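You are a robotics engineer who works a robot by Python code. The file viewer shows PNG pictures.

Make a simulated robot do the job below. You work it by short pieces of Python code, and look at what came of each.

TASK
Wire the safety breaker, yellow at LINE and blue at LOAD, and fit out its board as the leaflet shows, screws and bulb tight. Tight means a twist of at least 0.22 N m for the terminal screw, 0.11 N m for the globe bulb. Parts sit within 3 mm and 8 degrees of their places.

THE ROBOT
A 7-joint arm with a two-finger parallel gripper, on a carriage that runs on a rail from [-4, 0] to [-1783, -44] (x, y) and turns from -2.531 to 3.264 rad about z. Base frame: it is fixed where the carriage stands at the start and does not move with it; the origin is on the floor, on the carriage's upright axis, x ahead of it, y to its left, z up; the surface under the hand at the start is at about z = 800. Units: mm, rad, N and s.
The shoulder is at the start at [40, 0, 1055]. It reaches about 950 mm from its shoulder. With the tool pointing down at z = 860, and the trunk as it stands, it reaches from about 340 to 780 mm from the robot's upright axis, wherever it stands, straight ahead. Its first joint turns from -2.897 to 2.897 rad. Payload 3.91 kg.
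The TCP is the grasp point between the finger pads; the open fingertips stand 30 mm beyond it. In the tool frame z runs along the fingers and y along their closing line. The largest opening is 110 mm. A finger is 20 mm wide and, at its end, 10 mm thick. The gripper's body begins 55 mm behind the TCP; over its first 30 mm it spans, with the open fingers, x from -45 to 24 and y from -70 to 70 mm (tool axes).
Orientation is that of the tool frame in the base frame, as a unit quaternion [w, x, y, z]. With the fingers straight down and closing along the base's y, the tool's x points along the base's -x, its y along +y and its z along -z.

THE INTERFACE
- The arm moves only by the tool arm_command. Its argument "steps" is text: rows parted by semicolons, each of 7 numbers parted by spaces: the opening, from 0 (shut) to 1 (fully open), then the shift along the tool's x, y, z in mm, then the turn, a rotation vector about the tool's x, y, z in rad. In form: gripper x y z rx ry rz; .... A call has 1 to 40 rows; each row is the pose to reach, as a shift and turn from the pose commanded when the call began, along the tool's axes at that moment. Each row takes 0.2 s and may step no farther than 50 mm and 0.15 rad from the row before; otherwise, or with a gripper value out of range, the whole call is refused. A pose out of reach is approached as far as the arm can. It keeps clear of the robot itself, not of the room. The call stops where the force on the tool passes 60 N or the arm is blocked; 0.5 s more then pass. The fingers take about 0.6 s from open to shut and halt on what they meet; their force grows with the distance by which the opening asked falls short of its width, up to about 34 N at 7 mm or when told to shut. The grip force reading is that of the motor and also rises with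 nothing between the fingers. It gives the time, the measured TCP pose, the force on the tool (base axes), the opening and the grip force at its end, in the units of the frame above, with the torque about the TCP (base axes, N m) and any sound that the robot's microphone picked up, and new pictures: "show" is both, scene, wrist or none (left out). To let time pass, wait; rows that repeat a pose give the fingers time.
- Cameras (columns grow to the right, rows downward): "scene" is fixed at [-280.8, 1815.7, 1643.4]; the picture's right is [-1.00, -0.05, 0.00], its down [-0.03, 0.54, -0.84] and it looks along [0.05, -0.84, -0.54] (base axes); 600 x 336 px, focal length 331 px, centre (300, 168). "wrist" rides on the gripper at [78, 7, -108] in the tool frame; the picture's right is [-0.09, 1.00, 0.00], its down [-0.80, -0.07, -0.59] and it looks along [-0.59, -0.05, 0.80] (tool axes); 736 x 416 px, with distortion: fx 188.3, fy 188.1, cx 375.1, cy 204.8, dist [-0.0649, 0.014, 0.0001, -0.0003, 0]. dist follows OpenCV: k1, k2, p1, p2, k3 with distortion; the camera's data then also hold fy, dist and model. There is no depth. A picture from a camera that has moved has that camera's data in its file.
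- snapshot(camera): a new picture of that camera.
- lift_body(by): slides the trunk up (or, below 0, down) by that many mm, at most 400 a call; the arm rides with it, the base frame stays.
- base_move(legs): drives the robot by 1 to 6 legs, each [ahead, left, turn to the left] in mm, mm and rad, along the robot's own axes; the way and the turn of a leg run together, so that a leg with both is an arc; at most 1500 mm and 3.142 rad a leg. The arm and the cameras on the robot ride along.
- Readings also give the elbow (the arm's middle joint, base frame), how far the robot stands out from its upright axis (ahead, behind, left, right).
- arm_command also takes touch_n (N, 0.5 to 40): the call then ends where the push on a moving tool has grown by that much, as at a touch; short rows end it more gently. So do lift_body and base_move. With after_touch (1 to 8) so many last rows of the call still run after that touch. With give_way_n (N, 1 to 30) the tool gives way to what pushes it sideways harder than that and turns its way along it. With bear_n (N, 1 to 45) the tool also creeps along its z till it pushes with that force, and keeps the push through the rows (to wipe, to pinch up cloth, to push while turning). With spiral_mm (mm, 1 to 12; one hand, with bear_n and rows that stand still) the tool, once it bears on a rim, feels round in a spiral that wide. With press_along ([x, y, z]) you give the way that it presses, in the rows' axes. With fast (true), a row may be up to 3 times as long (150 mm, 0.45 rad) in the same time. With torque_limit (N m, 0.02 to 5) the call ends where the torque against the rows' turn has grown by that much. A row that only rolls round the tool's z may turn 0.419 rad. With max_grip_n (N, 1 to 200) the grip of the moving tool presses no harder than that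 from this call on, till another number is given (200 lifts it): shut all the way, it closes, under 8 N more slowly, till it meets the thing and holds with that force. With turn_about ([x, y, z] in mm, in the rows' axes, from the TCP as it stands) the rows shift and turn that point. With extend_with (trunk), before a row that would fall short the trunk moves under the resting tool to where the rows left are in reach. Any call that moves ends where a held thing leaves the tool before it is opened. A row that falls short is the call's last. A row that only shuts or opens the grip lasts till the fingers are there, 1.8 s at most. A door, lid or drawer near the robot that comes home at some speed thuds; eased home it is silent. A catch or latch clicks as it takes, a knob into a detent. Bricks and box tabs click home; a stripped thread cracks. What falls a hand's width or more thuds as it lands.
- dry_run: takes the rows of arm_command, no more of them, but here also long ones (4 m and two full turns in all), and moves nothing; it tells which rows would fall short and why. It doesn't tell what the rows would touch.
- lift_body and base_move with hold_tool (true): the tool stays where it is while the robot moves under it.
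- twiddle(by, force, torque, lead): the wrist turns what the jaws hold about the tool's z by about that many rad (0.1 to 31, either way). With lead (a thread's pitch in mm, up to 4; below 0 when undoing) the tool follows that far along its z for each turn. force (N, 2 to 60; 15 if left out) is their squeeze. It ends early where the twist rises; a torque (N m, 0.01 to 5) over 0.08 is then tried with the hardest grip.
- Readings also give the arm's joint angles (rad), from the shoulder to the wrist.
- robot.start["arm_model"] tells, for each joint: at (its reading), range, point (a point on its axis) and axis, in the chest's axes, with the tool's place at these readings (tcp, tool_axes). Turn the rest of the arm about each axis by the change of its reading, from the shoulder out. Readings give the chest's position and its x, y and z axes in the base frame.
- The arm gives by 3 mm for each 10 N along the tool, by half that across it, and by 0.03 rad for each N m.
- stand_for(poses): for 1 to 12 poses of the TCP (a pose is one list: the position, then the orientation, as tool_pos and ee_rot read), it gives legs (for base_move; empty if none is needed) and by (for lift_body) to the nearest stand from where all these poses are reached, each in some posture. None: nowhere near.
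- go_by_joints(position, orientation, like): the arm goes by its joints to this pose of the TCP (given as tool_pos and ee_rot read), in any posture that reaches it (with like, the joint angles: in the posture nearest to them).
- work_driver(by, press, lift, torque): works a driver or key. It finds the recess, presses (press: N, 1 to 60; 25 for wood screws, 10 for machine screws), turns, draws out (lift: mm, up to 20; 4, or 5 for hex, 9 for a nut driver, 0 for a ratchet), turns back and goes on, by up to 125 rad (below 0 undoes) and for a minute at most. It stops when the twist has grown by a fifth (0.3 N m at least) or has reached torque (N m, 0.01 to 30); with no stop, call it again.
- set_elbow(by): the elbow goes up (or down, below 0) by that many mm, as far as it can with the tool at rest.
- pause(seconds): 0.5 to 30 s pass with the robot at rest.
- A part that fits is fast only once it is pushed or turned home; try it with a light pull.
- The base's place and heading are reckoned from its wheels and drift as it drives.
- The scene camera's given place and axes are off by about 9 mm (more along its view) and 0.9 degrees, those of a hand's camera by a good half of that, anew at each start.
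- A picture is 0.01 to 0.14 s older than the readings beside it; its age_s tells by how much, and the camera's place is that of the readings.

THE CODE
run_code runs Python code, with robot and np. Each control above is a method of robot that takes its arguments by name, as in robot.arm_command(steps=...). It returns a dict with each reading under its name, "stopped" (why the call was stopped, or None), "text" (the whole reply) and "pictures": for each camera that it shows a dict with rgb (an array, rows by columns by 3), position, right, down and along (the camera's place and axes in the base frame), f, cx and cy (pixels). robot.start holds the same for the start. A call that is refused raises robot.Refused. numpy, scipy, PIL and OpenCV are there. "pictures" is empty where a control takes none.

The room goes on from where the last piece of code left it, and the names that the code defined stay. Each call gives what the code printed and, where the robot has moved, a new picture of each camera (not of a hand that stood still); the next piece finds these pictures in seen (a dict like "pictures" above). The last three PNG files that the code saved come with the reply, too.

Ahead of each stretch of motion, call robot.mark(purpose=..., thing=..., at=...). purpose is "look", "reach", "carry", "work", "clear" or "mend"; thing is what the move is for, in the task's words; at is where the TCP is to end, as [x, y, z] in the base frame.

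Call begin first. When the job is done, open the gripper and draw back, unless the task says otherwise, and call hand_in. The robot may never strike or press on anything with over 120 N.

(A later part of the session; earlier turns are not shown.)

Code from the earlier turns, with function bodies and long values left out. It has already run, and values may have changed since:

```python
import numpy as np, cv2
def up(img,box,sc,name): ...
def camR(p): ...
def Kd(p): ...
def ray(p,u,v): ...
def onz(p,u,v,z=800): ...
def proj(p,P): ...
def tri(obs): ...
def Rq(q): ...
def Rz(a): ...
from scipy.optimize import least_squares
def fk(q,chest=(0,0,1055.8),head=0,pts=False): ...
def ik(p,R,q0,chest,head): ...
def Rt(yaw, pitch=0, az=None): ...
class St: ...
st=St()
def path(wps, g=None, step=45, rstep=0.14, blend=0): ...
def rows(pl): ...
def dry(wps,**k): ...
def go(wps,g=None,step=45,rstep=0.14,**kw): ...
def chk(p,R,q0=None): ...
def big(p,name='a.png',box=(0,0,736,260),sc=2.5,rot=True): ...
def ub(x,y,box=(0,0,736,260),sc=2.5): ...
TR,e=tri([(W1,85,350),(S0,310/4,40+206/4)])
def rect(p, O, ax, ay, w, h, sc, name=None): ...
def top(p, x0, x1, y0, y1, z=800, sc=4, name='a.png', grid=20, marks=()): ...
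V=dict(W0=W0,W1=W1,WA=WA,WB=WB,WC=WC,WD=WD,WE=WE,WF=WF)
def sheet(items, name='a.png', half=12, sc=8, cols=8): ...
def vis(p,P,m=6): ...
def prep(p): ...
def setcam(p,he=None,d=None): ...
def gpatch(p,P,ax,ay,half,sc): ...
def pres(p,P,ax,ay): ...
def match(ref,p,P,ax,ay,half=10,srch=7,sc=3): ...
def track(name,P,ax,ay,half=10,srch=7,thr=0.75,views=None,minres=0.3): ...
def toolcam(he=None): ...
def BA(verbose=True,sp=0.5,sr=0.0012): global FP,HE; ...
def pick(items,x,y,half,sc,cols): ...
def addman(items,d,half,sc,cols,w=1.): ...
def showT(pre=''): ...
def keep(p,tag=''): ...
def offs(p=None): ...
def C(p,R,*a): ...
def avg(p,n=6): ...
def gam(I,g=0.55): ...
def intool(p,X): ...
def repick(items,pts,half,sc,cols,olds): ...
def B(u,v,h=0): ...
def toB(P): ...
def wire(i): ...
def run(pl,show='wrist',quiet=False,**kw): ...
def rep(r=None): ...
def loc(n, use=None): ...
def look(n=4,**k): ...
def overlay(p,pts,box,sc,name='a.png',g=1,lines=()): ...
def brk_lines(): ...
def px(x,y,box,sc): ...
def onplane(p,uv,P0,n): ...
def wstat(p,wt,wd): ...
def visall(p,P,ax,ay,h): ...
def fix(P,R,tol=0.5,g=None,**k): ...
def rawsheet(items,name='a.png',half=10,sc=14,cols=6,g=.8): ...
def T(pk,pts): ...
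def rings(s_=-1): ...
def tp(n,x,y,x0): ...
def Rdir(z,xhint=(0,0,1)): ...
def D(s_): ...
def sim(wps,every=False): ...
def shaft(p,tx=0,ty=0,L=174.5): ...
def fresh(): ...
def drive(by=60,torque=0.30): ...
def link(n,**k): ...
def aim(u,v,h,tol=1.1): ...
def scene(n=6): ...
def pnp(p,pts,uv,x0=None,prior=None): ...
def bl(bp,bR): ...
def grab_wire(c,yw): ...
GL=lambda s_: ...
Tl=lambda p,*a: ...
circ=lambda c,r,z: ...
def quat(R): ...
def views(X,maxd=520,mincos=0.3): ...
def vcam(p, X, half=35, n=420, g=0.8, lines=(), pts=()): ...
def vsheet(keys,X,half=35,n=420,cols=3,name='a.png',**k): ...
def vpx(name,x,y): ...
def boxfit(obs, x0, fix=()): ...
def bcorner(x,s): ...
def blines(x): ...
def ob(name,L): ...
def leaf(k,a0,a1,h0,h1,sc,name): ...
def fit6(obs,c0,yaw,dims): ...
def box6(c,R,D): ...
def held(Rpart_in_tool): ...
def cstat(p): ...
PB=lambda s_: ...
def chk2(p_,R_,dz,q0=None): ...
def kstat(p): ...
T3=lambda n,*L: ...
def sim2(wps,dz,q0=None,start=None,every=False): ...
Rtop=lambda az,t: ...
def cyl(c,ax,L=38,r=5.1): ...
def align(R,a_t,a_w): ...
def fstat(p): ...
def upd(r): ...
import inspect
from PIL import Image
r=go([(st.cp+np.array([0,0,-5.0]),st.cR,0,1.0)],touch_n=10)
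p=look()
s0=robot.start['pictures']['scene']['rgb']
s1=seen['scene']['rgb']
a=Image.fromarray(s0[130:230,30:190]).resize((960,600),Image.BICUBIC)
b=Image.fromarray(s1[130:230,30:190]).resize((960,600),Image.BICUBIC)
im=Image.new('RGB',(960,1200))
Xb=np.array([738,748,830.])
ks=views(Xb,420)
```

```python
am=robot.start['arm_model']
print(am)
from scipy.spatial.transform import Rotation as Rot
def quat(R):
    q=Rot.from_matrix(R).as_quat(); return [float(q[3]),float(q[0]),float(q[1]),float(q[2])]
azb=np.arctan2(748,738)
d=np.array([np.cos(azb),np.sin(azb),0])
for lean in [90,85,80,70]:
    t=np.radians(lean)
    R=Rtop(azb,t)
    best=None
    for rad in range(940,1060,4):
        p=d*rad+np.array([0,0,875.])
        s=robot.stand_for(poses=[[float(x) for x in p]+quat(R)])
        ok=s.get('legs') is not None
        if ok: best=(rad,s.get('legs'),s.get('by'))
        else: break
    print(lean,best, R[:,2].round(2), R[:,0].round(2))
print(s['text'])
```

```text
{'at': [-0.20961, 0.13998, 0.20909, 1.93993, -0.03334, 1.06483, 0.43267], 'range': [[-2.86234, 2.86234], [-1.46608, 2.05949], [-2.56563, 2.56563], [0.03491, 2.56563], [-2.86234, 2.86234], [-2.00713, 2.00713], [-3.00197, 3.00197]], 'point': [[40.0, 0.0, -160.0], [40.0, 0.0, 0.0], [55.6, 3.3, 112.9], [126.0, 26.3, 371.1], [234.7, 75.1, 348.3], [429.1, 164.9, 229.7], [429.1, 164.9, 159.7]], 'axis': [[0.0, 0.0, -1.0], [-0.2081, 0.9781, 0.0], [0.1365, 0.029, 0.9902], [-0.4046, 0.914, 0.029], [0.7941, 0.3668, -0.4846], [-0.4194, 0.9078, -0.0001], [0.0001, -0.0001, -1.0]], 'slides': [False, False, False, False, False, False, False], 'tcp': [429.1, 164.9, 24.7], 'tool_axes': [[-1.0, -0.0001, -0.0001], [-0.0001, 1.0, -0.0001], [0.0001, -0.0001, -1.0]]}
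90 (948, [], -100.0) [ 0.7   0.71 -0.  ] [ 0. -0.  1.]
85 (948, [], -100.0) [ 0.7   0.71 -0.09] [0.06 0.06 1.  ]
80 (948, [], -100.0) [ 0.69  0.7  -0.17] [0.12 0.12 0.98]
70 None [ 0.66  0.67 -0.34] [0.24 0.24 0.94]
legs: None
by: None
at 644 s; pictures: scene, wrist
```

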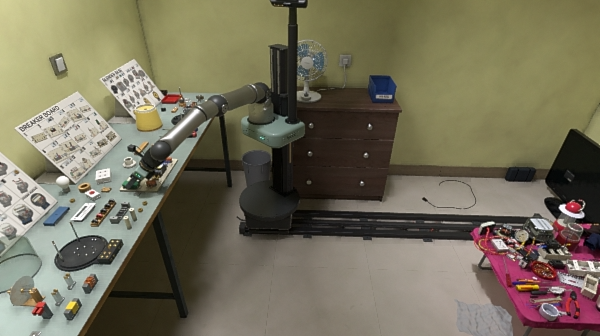

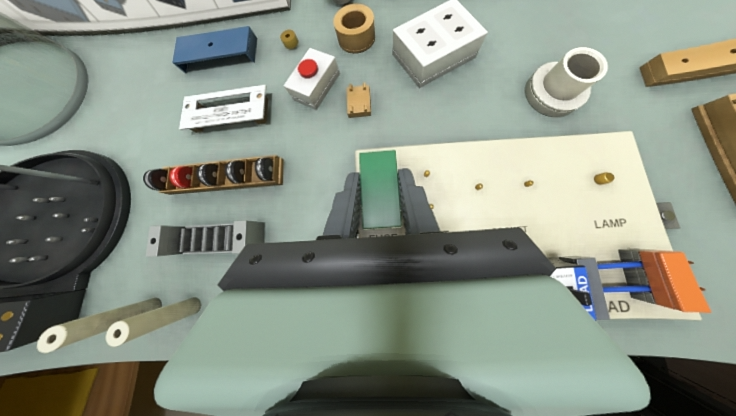

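```python
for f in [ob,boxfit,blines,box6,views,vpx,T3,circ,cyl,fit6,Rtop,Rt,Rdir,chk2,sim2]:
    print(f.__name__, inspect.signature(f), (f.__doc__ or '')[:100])
Xs=np.array([640,643,820.])
print(views(Xs,260))
vsheet(['V104','V119','V132','V150','V152','V153'],Xs,half=65,n=520,cols=3,name='a.png')
```

```text
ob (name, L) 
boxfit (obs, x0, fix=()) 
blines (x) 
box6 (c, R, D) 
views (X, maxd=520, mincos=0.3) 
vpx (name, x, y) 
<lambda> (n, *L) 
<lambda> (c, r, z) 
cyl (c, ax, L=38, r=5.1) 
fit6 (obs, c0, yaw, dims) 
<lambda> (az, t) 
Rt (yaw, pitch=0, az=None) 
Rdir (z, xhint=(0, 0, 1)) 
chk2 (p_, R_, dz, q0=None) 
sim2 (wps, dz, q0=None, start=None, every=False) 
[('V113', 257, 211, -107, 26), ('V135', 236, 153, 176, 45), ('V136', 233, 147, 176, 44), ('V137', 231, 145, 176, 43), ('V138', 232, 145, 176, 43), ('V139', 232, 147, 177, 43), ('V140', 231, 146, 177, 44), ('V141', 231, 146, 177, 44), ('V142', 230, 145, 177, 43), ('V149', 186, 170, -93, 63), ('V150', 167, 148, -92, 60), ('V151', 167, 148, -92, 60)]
at 644 s; pictures: a.png
```

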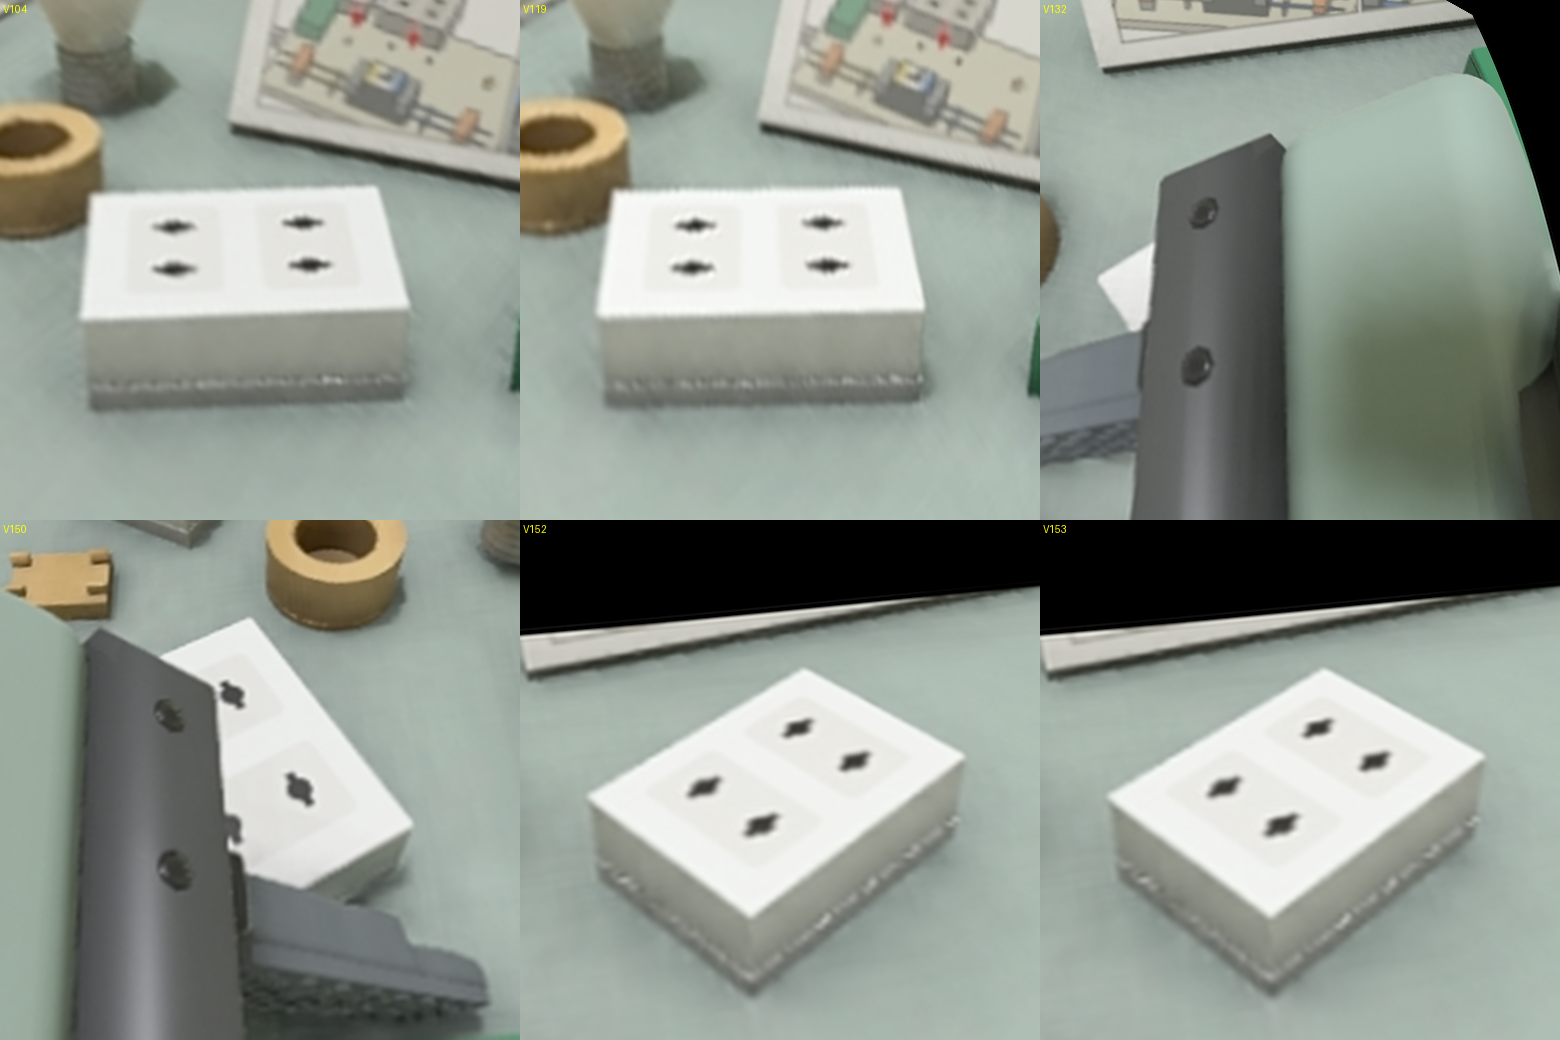

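```python
import types
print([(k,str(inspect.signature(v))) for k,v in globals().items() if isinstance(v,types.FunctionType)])
print(vpx('a.png',90,196))
import dis
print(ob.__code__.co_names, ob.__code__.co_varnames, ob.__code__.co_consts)
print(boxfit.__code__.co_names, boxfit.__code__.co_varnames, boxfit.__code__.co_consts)
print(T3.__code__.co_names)
```

```text
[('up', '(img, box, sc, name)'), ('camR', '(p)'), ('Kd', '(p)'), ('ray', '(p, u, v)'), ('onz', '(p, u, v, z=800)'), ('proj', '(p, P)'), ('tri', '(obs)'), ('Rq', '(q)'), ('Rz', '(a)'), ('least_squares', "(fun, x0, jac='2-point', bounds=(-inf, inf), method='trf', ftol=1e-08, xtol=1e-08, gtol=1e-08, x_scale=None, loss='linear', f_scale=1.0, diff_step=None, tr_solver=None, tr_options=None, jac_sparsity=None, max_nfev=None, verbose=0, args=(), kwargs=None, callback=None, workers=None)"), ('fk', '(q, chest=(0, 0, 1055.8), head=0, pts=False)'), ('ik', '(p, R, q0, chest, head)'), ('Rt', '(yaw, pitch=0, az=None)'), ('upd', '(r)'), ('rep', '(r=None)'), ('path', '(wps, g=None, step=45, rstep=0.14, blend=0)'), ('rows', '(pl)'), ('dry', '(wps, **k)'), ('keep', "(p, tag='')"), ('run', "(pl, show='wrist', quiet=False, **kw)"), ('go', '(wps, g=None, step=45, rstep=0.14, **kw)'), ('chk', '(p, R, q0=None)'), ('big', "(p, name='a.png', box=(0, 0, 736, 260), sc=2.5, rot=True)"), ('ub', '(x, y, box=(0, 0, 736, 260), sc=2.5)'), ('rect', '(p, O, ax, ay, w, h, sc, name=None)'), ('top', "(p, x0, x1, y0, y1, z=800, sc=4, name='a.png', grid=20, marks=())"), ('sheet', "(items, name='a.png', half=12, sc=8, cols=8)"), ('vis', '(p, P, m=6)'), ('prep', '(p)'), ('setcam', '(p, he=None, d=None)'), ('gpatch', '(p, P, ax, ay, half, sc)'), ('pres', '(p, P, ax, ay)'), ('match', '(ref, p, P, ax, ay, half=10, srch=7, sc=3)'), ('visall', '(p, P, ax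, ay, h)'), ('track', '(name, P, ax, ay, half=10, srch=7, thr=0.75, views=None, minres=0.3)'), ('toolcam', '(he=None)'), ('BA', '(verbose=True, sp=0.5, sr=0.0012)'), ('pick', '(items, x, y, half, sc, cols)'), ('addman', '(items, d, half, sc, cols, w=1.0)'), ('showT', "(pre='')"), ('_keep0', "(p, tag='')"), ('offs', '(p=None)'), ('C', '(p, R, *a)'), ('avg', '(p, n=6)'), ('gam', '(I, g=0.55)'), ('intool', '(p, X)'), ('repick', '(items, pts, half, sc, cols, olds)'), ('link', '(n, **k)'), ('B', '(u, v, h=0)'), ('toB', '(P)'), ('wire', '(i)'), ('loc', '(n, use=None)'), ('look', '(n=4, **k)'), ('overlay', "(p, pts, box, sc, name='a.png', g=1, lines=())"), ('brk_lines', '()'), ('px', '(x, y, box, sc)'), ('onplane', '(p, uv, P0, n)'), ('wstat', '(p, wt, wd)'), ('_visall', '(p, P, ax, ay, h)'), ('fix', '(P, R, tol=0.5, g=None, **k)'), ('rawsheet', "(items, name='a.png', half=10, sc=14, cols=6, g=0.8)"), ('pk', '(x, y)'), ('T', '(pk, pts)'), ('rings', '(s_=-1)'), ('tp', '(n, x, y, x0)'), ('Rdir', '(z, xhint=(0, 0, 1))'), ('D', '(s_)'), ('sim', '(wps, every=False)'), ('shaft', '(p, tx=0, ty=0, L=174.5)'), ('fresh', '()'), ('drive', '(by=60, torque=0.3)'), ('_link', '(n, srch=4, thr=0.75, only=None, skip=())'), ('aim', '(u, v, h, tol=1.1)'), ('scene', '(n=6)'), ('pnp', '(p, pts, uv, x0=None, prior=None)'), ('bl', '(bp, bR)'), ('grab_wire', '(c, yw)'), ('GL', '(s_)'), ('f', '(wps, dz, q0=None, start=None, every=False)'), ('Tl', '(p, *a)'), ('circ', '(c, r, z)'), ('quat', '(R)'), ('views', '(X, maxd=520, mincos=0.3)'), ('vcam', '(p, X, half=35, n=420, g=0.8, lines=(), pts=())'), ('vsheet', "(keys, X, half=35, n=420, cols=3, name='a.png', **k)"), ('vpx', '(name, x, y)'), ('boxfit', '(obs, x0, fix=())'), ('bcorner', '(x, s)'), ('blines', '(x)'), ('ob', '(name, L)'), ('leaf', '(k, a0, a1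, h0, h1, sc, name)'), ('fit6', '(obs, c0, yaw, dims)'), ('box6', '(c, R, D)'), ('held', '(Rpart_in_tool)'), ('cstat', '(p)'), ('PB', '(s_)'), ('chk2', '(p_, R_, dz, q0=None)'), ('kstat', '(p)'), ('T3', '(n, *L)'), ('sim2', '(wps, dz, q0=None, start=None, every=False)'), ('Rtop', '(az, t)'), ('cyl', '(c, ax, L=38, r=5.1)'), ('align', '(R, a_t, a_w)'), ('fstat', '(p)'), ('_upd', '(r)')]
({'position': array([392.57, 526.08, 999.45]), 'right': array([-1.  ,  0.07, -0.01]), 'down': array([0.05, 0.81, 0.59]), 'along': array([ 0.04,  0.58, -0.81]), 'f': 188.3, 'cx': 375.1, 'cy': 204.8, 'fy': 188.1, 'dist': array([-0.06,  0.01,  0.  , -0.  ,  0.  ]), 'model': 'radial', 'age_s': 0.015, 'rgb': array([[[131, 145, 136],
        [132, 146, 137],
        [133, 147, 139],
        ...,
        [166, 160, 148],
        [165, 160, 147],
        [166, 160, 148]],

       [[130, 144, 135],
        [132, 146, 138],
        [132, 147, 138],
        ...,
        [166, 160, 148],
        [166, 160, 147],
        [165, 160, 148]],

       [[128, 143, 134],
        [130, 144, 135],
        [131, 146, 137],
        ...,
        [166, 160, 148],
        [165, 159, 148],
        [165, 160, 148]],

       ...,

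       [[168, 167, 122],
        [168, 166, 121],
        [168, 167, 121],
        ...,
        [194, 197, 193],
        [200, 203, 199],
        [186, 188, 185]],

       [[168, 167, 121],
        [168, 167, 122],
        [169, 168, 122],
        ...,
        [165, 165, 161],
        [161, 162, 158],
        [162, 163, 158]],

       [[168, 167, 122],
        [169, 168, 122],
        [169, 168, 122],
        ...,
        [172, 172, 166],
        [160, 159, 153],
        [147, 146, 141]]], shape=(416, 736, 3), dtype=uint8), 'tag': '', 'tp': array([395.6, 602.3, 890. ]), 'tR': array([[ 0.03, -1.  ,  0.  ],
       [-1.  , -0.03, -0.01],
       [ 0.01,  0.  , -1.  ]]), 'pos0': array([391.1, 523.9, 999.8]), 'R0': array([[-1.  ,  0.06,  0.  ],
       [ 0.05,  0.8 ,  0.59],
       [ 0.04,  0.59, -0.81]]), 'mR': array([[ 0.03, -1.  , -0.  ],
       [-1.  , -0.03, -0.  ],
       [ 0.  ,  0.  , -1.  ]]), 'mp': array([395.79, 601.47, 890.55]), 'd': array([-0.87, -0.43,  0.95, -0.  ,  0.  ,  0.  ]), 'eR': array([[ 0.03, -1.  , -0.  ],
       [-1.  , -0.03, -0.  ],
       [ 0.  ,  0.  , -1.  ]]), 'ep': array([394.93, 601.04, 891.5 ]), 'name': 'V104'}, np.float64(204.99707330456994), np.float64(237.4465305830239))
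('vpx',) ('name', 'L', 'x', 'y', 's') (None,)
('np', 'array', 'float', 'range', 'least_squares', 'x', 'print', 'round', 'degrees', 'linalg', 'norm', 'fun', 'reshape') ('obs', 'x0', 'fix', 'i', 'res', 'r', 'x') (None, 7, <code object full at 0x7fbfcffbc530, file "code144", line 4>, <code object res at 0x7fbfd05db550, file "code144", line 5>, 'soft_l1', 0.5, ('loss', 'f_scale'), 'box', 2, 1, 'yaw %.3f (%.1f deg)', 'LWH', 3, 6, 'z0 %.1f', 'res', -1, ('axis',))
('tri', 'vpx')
at 644 s; pictures: none, as the robot has not moved
```

```python
def bc(x,s):
    cx,cy,yw,L,W,zt,z0=x
    a=np.array([np.cos(yw),np.sin(yw),0]); b=np.array([-np.sin(yw),np.cos(yw),0])
    return np.array([cx,cy,zt if s[2] else z0])+a*s[0]*L/2+b*s[1]*W/2
def bfit(obs,x0,fix=(6,)):
    x0=np.array(x0,float); fr=[i for i in range(7) if i not in fix]
    def full(y): x=x0.copy(); x[fr]=y; return x
    def res(y):
        x=full(y); return np.concatenate([np.array(proj(p,bc(x,s))).ravel()[:2]-np.array([u,v]) for (p,u,v),s in obs])
    r=least_squares(res,x0[fr],loss='soft_l1',f_scale=0.5); x=full(r.x)
    print('c',x[:2].round(2),'az %.2f'%np.degrees(x[2]),'L,W',x[3:5].round(2),'top %.2f z0 %.2f'%(x[5],x[6]),'res',np.linalg.norm(res(r.x).reshape(-1,2),axis=1).round(2))
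    return x
O_=lambda n,L:[(vpx(n,x,y),s) for x,y,s in L]
so=O_('a.png',[(90,195,(-1,1,1)),(377,186,(1,1,1)),(409,307,(1,-1,1)),(81,320,(-1,-1,1)),(91,410,(-1,-1,0)),(404,399,(1,-1,0)),
 (614,190,(-1,1,1)),(900,188,(1,1,1)),(924,308,(1,-1,1)),(597,317,(-1,-1,1)),
 (250,617,(-1,1,1)),(412,823,(1,1,1)),
 (805,669,(1,1,1)),(965,758,(1,-1,1)),(751,917,(-1,-1,1)),(588,797,(-1,1,1)),(753,997,(-1,-1,0))])
SK=bfit(so,[640,643,-1.06,75,55,827.5,799.7])
Xl=np.array([608,785,815.])
print(views(Xl,300))
vsheet(['V104','V131','V134','V140','V150','V153'],Xl,half=45,n=520,cols=3,name='b.png')
```

```text
c [632.81 645.04] az -61.23 L,W [74.22 54.41] top 827.45 z0 799.70 res [0.36 0.28 0.19 0.43 0.73 0.91 0.48 0.27 0.35 0.34 0.3  0.79 0.34 0.59 0.16 0.12 0.84]
[('V23', 290, 213, -140, 25), ('V24', 286, 211, -139, 21), ('V55', 298, 224, -138, 22), ('V56', 298, 223, -138, 22), ('V131', 207, 195, -104, 48), ('V132', 194, 179, -105, 45), ('V133', 194, 179, -105, 45), ('V134', 210, 198, -104, 48), ('V135', 254, 198, -136, 43), ('V136', 251, 192, -136, 41), ('V137', 250, 190, -136, 41), ('V138', 250, 191, -136, 41), ('V139', 251, 193, -136, 41), ('V140', 251, 192, -135, 41), ('V141', 251, 192, -135, 41), ('V142', 251, 192, -135, 41), ('V149', 285, 180, -83, 37), ('V150', 273, 157, -83, 33), ('V151', 273, 157, -83, 33), ('V152', 259, 210, -154, 44), ('V153', 259, 210, -154, 44), ('V154', 254, 200, -155, 42), ('V155', 248, 191, -155, 40), ('V156', 249, 192, -155, 40)]
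at 644 s; pictures: b.png
```

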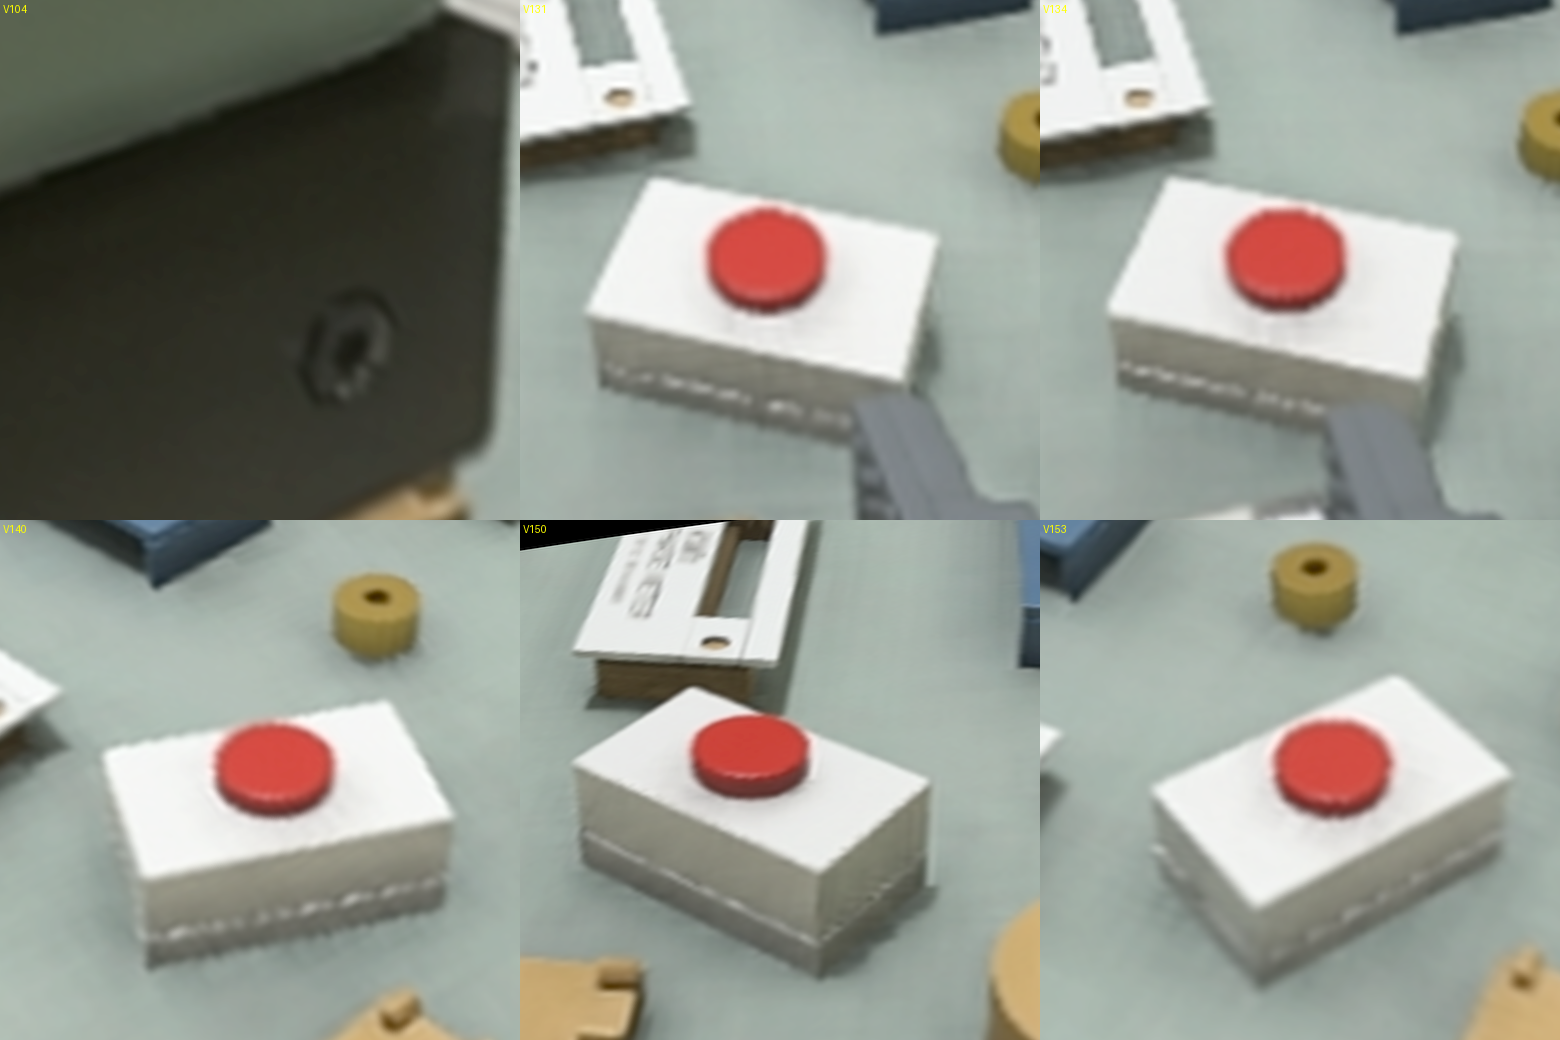

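```python
lo=O_('b.png',[(652,177,(-1,1,1)),(939,235,(1,1,1)),(909,381,(1,-1,1)),(587,313,(-1,-1,1)),(600,386,(-1,-1,0)),
 (103,751,(-1,1,1)),(388,701,(1,1,1)),(453,818,(1,-1,1)),(144,879,(-1,-1,1)),(149,968,(-1,-1,0)),(444,906,(1,-1,0)),
 (693,687,(-1,1,1)),(929,781,(1,1,1)),(818,871,(1,-1,1)),(574,764,(-1,-1,1)),(581,860,(-1,-1,0)),(820,978,(1,-1,0)),
 (1152,790,(-1,1,1)),(1397,675,(1,1,1)),(1512,775,(1,-1,1)),(1258,907,(-1,-1,1)),(1262,987,(-1,-1,0)),(1501,860,(1,-1,0))])
LG=bfit(lo,[608,785,-.5,50,32,820,799.7])
Xb=np.array([738,748,845.])
vsheet(['V104','V131','V135','V140','V149','V150'],Xb,half=75,n=520,cols=3,name='a.png')
```

```text
c [604.09 777.63] az -29.53 L,W [51.41 31.53] top 821.12 z0 799.70 res [0.25 0.09 1.08 0.19 0.68 0.3  0.19 0.44 0.17 0.51 0.53 0.46 0.56 0.61 0.55 1.55 0.32 0.51 0.41 0.48 0.58 1.17 0.58]
at 644 s; pictures: a.png
```

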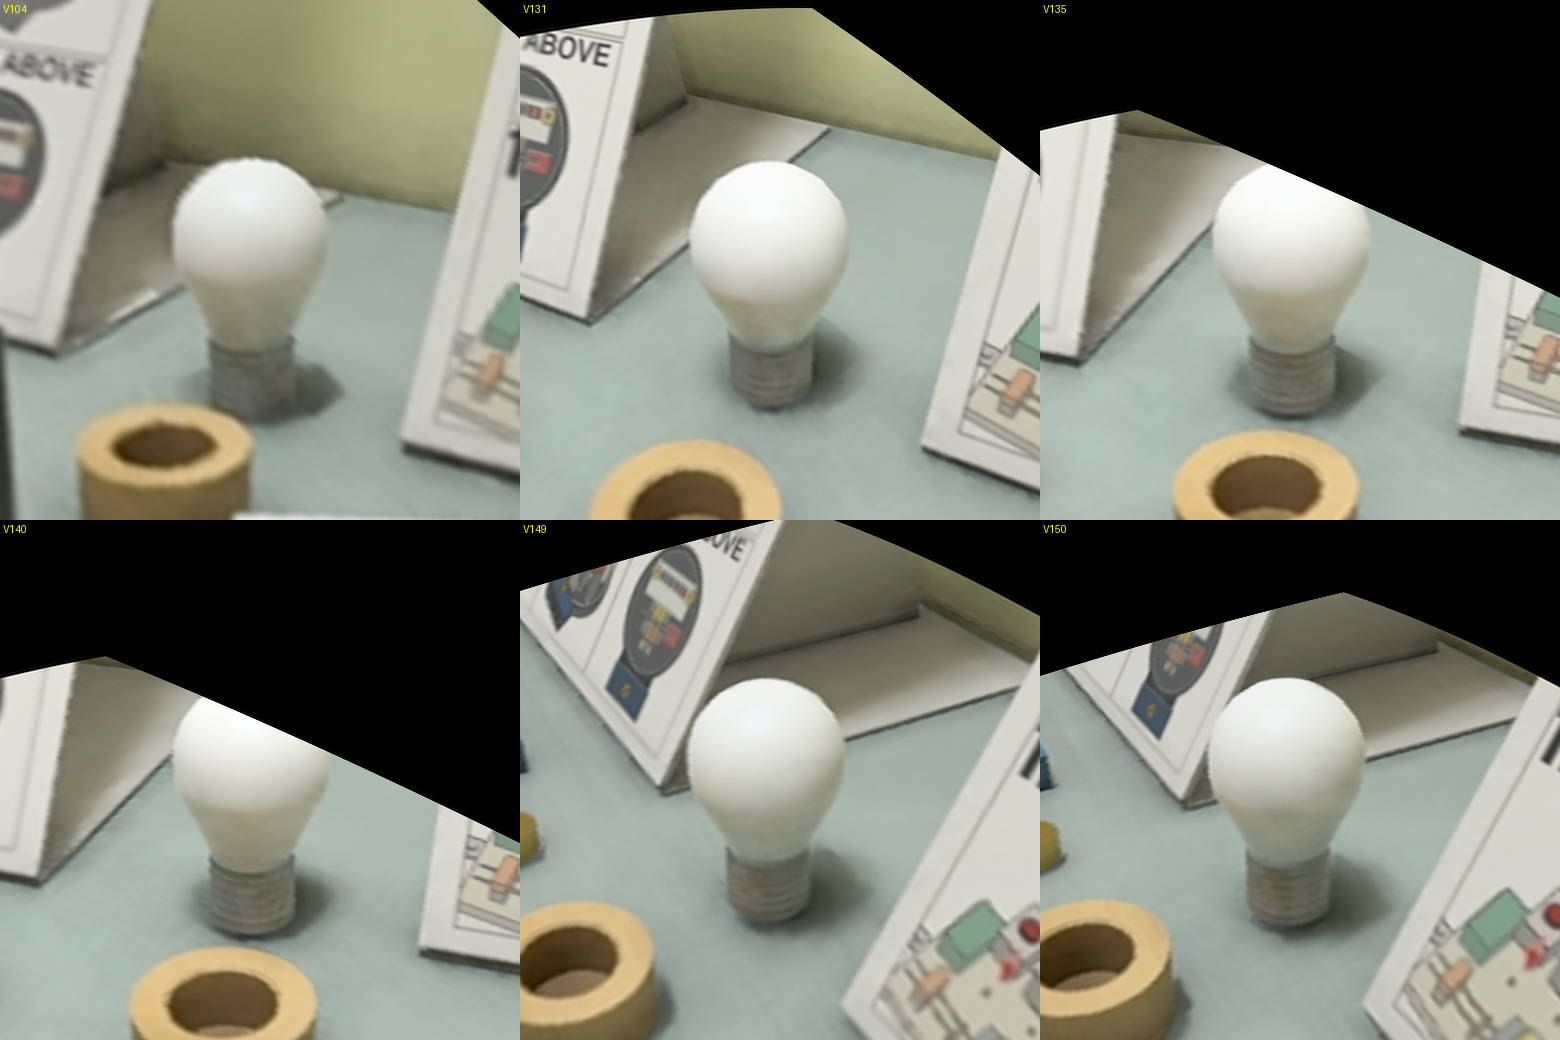

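```python
gc=tri([vpx('a.png',*q) for q in [(251,235),(770,239),(1292,238),(251,757),(767,757),(1288,755)]]); print(gc)
gc=np.array(gc[0] if isinstance(gc,tuple) else gc)
Xf=np.array([gc[0],gc[1],810.])
L=[]
def ring(c,r,z,n=24): 
    a=np.linspace(0,2*np.pi,n+1); return np.c_[c[0]+r*np.cos(a),c[1]+r*np.sin(a),np.full(n+1,z)]
print(type(circ(Xf,13,800)), len(circ(Xf,13,800)))
vsheet(['V104','V131','V135','V24','V150','V56'],Xf,half=28,n=520,cols=3,name='b.png',pts=[np.array([gc[0],gc[1],799.7])])
```

```text
(array([734.71, 749.26, 853.36]), [[0.2, 0.1], [-0.1, 0.2], [0.0, -0.0], [0.0, 0.3], [-0.2, -0.3], [-0.1, 0.1]])
<class 'list'> 37
at 644 s; pictures: b.png
```

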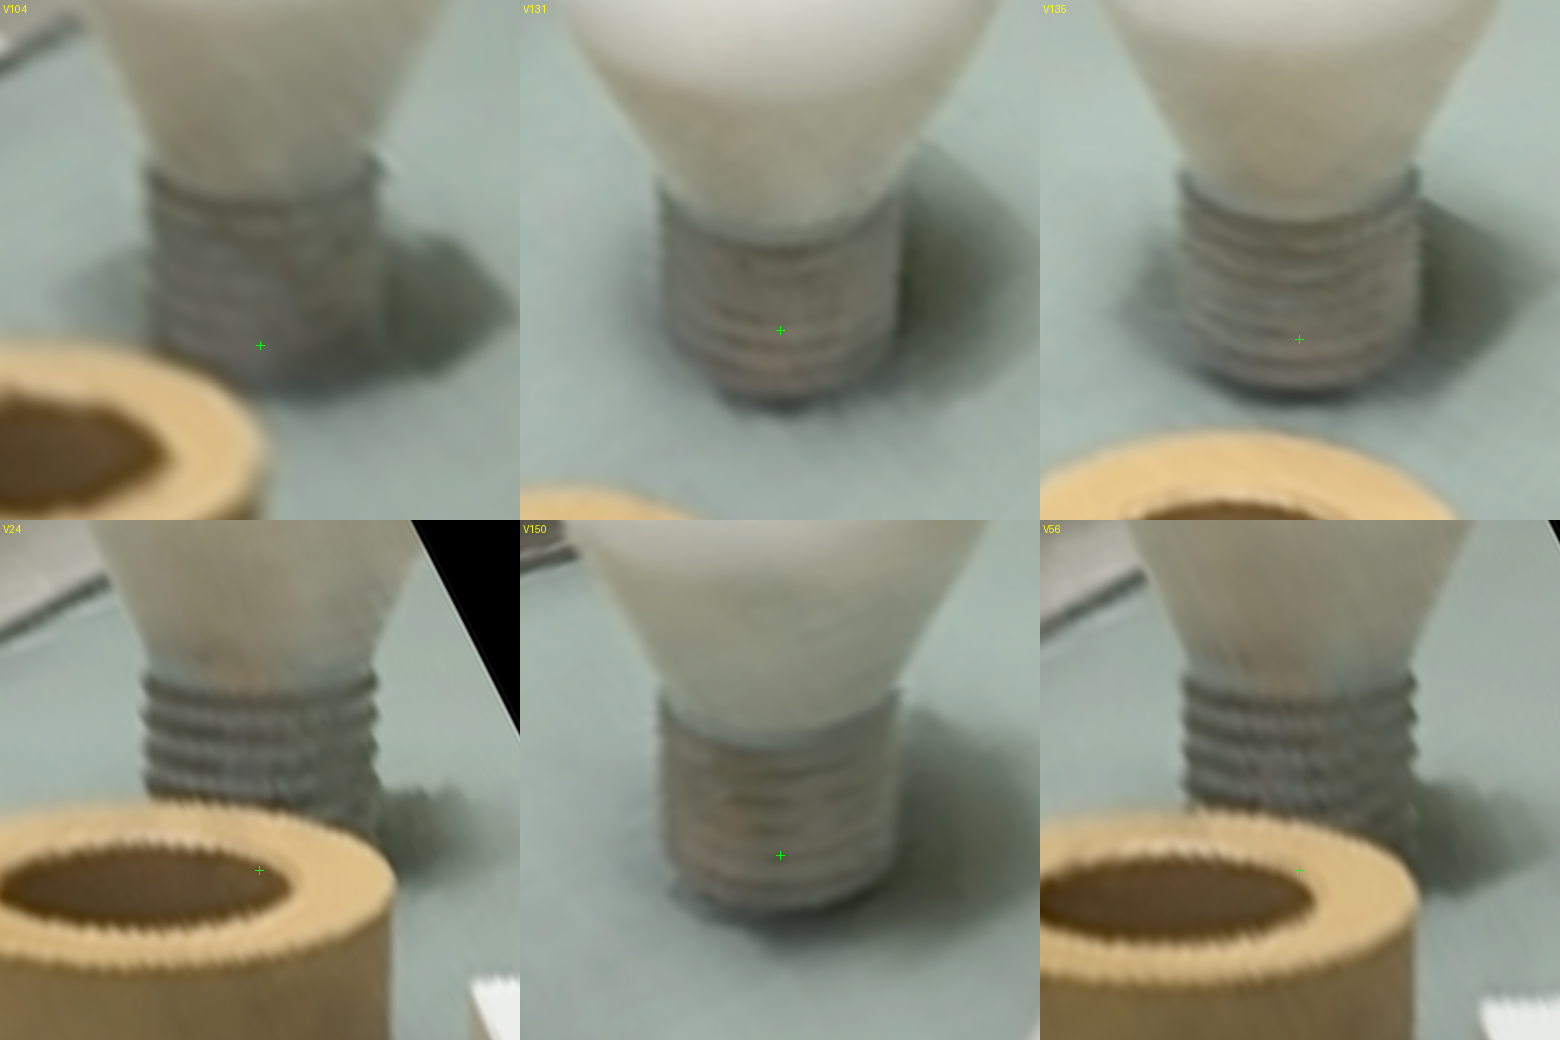

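```python
Xp=np.array([477,600,815.])
vv=views(Xp,260); print(vv)
vsheet(['V104','V119','V98','V148','V152','V156'],np.array([477,620,814.]),half=70,n=560,cols=3,name='a.png')
```

```text
[('WA', 243, 187, -130, 68), ('WE', 188, 157, 164, 69), ('WH', 197, 178, -138, 54), ('WI', 185, 167, -138, 53), ('V2', 140, 95, -146, 50), ('V3', 130, 90, -146, 47), ('V4', 130, 90, -146, 46), ('V5', 130, 91, -145, 46), ('V6', 135, 101, -140, 44), ('V7', 192, 119, -168, 67), ('V11', 149, 95, -152, 46), ('V12', 141, 90, -152, 42), ('V13', 142, 95, -149, 41), ('V14', 145, 101, -145, 40), ('V15', 196, 140, -146, 58), ('V20', 199, 167, -155, 59), ('V21', 190, 159, -155, 58), ('V22', 189, 158, -155, 57), ('V28', 208, 192, -163, 57), ('V29', 205, 189, -164, 57), ('V30', 198, 182, -164, 56), ('V31', 230, 204, -163, 60), ('V49', 238, 221, -145, 61), ('V50', 216, 201, -155, 42), ('V51', 215, 200, -155, 42), ('V52', 192, 174, -137, 54), ('V53', 186, 168, -137, 53), ('V60', 242, 233, -109, 27), ('V61', 236, 227, -109, 24), ('V62', 225, 216, -111, 25), ('V63', 225, 216, -111, 25), ('V64', 248, 236, -111, 34), ('V68', 248, 235, -113, 26), ('V69', 242, 228, -113, 23), ('V70', 231, 216, -115, 24), ('V71', 254, 237, -115, 34), ('V75', 220, 208, -120, 48), ('V76', 214, 204, -119, 46), ('V77', 214, 203, -120, 46), ('V78', 209, 198, -120, 45), ('V79', 238, 227, -119, 50), ('V84', 242, 233, -135, 42), ('V85', 234, 225, -135, 40), ('V86', 231, 222, -135, 39), ('V87', 231, 222, -135, 39), ('V88', 231, 222, -135, 39), ('V89', 232, 222, -135, 39), ('V104', 216, 196, -139, 59), ('V105', 185, 167, -137, 53), ('V106', 185, 167, -137, 53), ('V110', 215, 202, -127, 51), ('V111', 206, 192, -127, 49), ('V112', 241, 231, -124, 55), ('V116', 187, 157, -135, 51), ('V117', 179, 151, -135, 49), ('V118', 174, 146, -136, 48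), ('V119', 218, 180, -135, 58), ('V143', 193, 159, 143, 31), ('V144', 190, 157, 143, 28), ('V145', 189, 156, 143, 28), ('V146', 190, 157, 143, 29), ('V147', 183, 151, 147, 29), ('V148', 204, 165, 146, 41), ('V152', 212, 178, 109, 58), ('V153', 212, 178, 109, 58), ('V154', 204, 168, 111, 57), ('V155', 196, 158, 111, 55), ('V156', 196, 158, 111, 55)]
at 644 s; pictures: a.png
```

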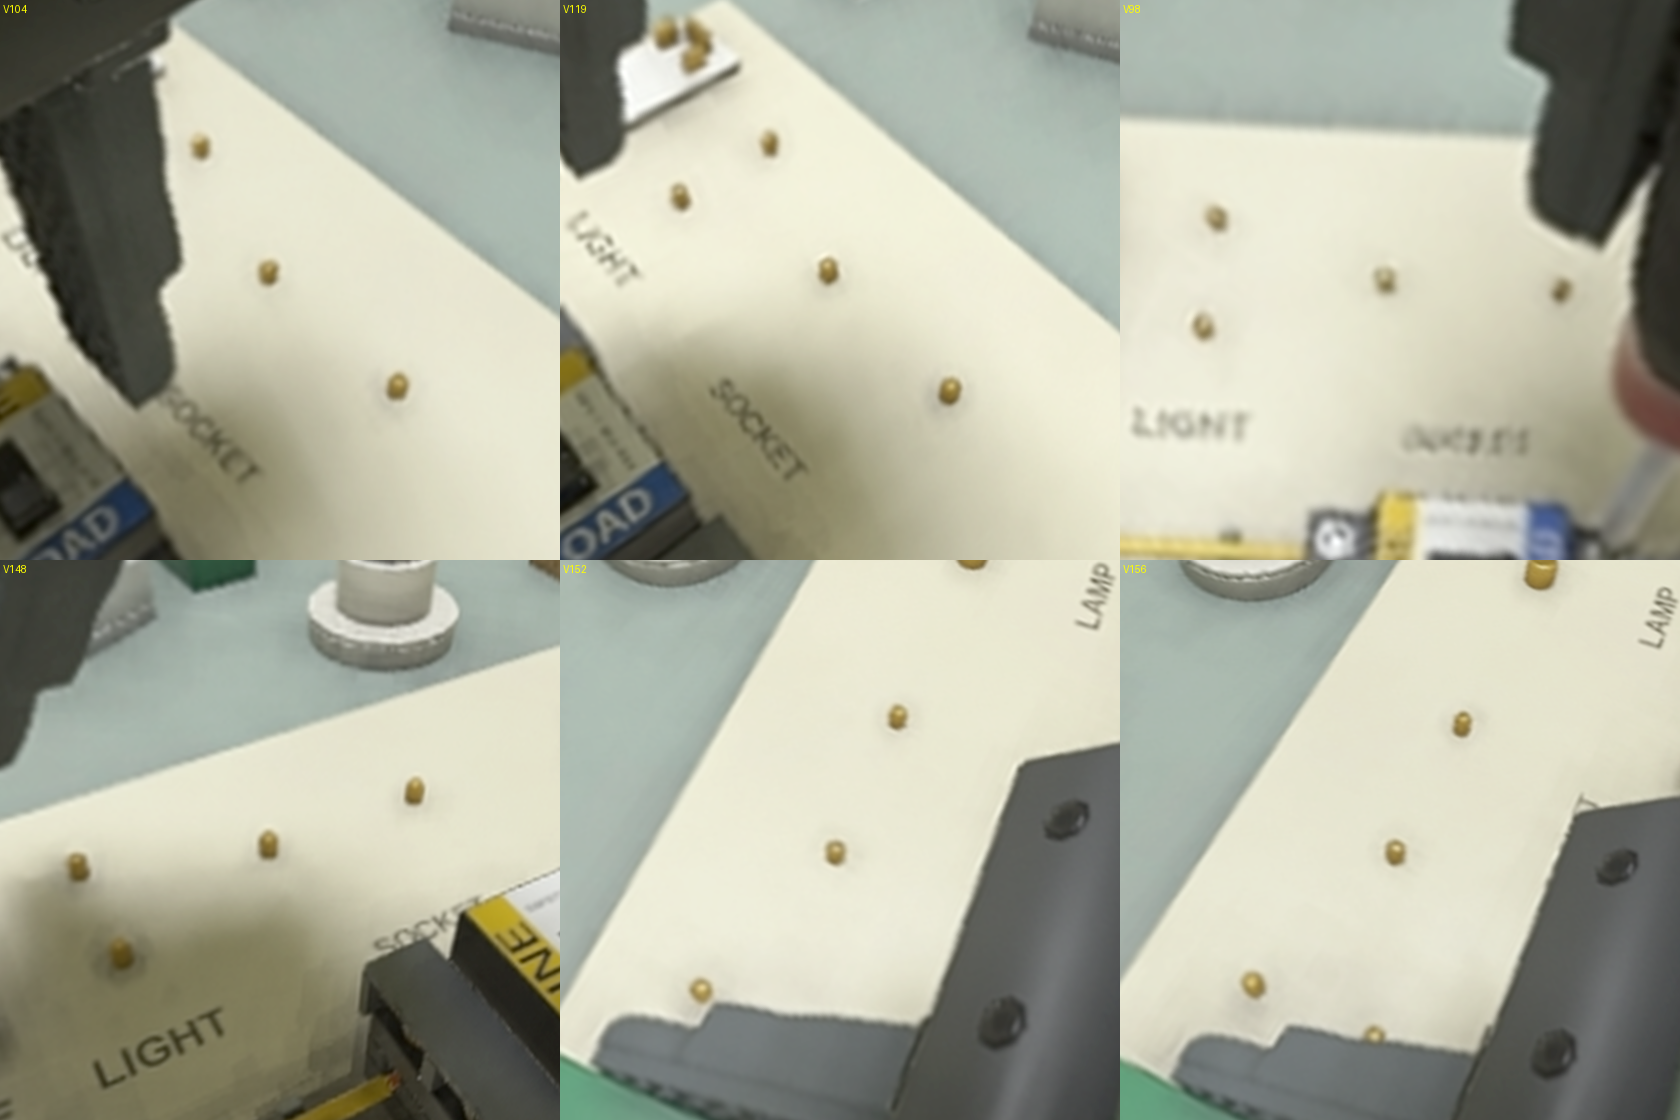

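```python
def TT(n,*L):
    X,res=tri([vpx(n,*q) for q in L]); print(np.round(X,2),'B',toB(X).round(2),res); return X
sp1=TT('a.png',(397.5,386),(950,391),(1561,290),(414,791),(898,717),(1462,724))
sp2=TT('a.png',(268,272),(828,270),(1385,280),(268,845),(835,852),(1395,852))
lp1=TT('a.png',(200,146),(769,143),(1216,218),(78,866),(701,990),(1253,984))
lp2=TT('a.png',(680,196),(1203,326),(121,954),(1375,1037))
print(toB((sp1+sp2)/2),toB((lp1+lp2)/2))
print({k:(np.round(v['P'],1) if isinstance(v,dict) and 'P' in v else None) for k,v in (TR.items() if 'TR' in globals() else [])})
Xr=np.array([668,733,820.])
vsheet(['V104','V131','V135','V150','V153','V156'],Xr,half=40,n=480,cols=3,name='b.png')
Xh=np.array([578,526,820.])
print(views(Xh,240))
```

```text
[477.39 579.74 814.36] B [21.66 80.05  2.71] [[-0.1, 0.1], [-0.1, -0.0], [-0.0, 0.0], [0.0, -0.1], [-0.0, 0.1], [0.1, 0.1]]
[476.45 623.78 814.4 ] B [-22.39  80.16   2.75] [[-0.2, 0.1], [-0.2, -0.2], [0.0, -0.0], [0.2, 0.0], [-0.0, 0.3], [0.1, 0.1]]
[490.3  668.05 814.61] B [-66.32  95.04   2.96] [[0.0, 0.0], [-0.2, -0.1], [0.0, 0.1], [0.3, -0.1], [0.1, 0.3], [0.1, 0.2]]
[460.29 667.17 814.71] B [-66.16  65.01   3.06] [[-0.0, -0.1], [-0.1, -0.1], [0.2, 0.5], [-0.2, 0.2]]
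[-0.37 80.1   2.73] [-66.24  80.03   3.01]
Traceback (most recent call last):
  File "code208", line 8, in <module>
    print({k:(np.round(v['P'],1) if isinstance(v,dict) and 'P' in v else None) for k,v in (TR.items() if 'TR' in globals() else [])})
                                                                                           ^^^^^^^^
AttributeError: 'numpy.ndarray' object has no attribute 'items'. Did you mean: 'item'?
at 644 s; pictures: none, as the robot has not moved
```

```python
Xr=np.array([668,733,820.])
vsheet(['V104','V131','V135','V150','V153','V156'],Xr,half=40,n=480,cols=3,name='b.png')
Xh=np.array([578,526,820.])
print(views(Xh,240))
top(V['V156'],500,760,560,880,z=800,sc=4,name='c.png')
```

```text
[('WD', 230, 148, -96, 64), ('WI', 233, 124, -180, 38), ('V52', 237, 131, -179, 39), ('V53', 233, 125, -179, 38), ('V60', 239, 169, -143, 26), ('V61', 234, 163, -143, 23), ('V62', 227, 152, -146, 23), ('V63', 228, 152, -146, 23), ('V72', 211, 142, -89, 37), ('V73', 201, 131, -89, 34), ('V74', 211, 143, -89, 38), ('V76', 235, 153, -162, 39), ('V77', 236, 152, -162, 39), ('V78', 231, 147, -163, 38), ('V105', 231, 124, -179, 38), ('V106', 232, 124, -179, 38), ('V108', 233, 186, -120, 24), ('V109', 234, 186, -120, 24), ('V111', 239, 148, -170, 39), ('V113', 153, 117, -92, 47), ('V114', 140, 105, -91, 43), ('V115', 140, 105, -91, 43), ('V116', 232, 99, -178, 38)]
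at 644 s; pictures: b.png, c.png
```

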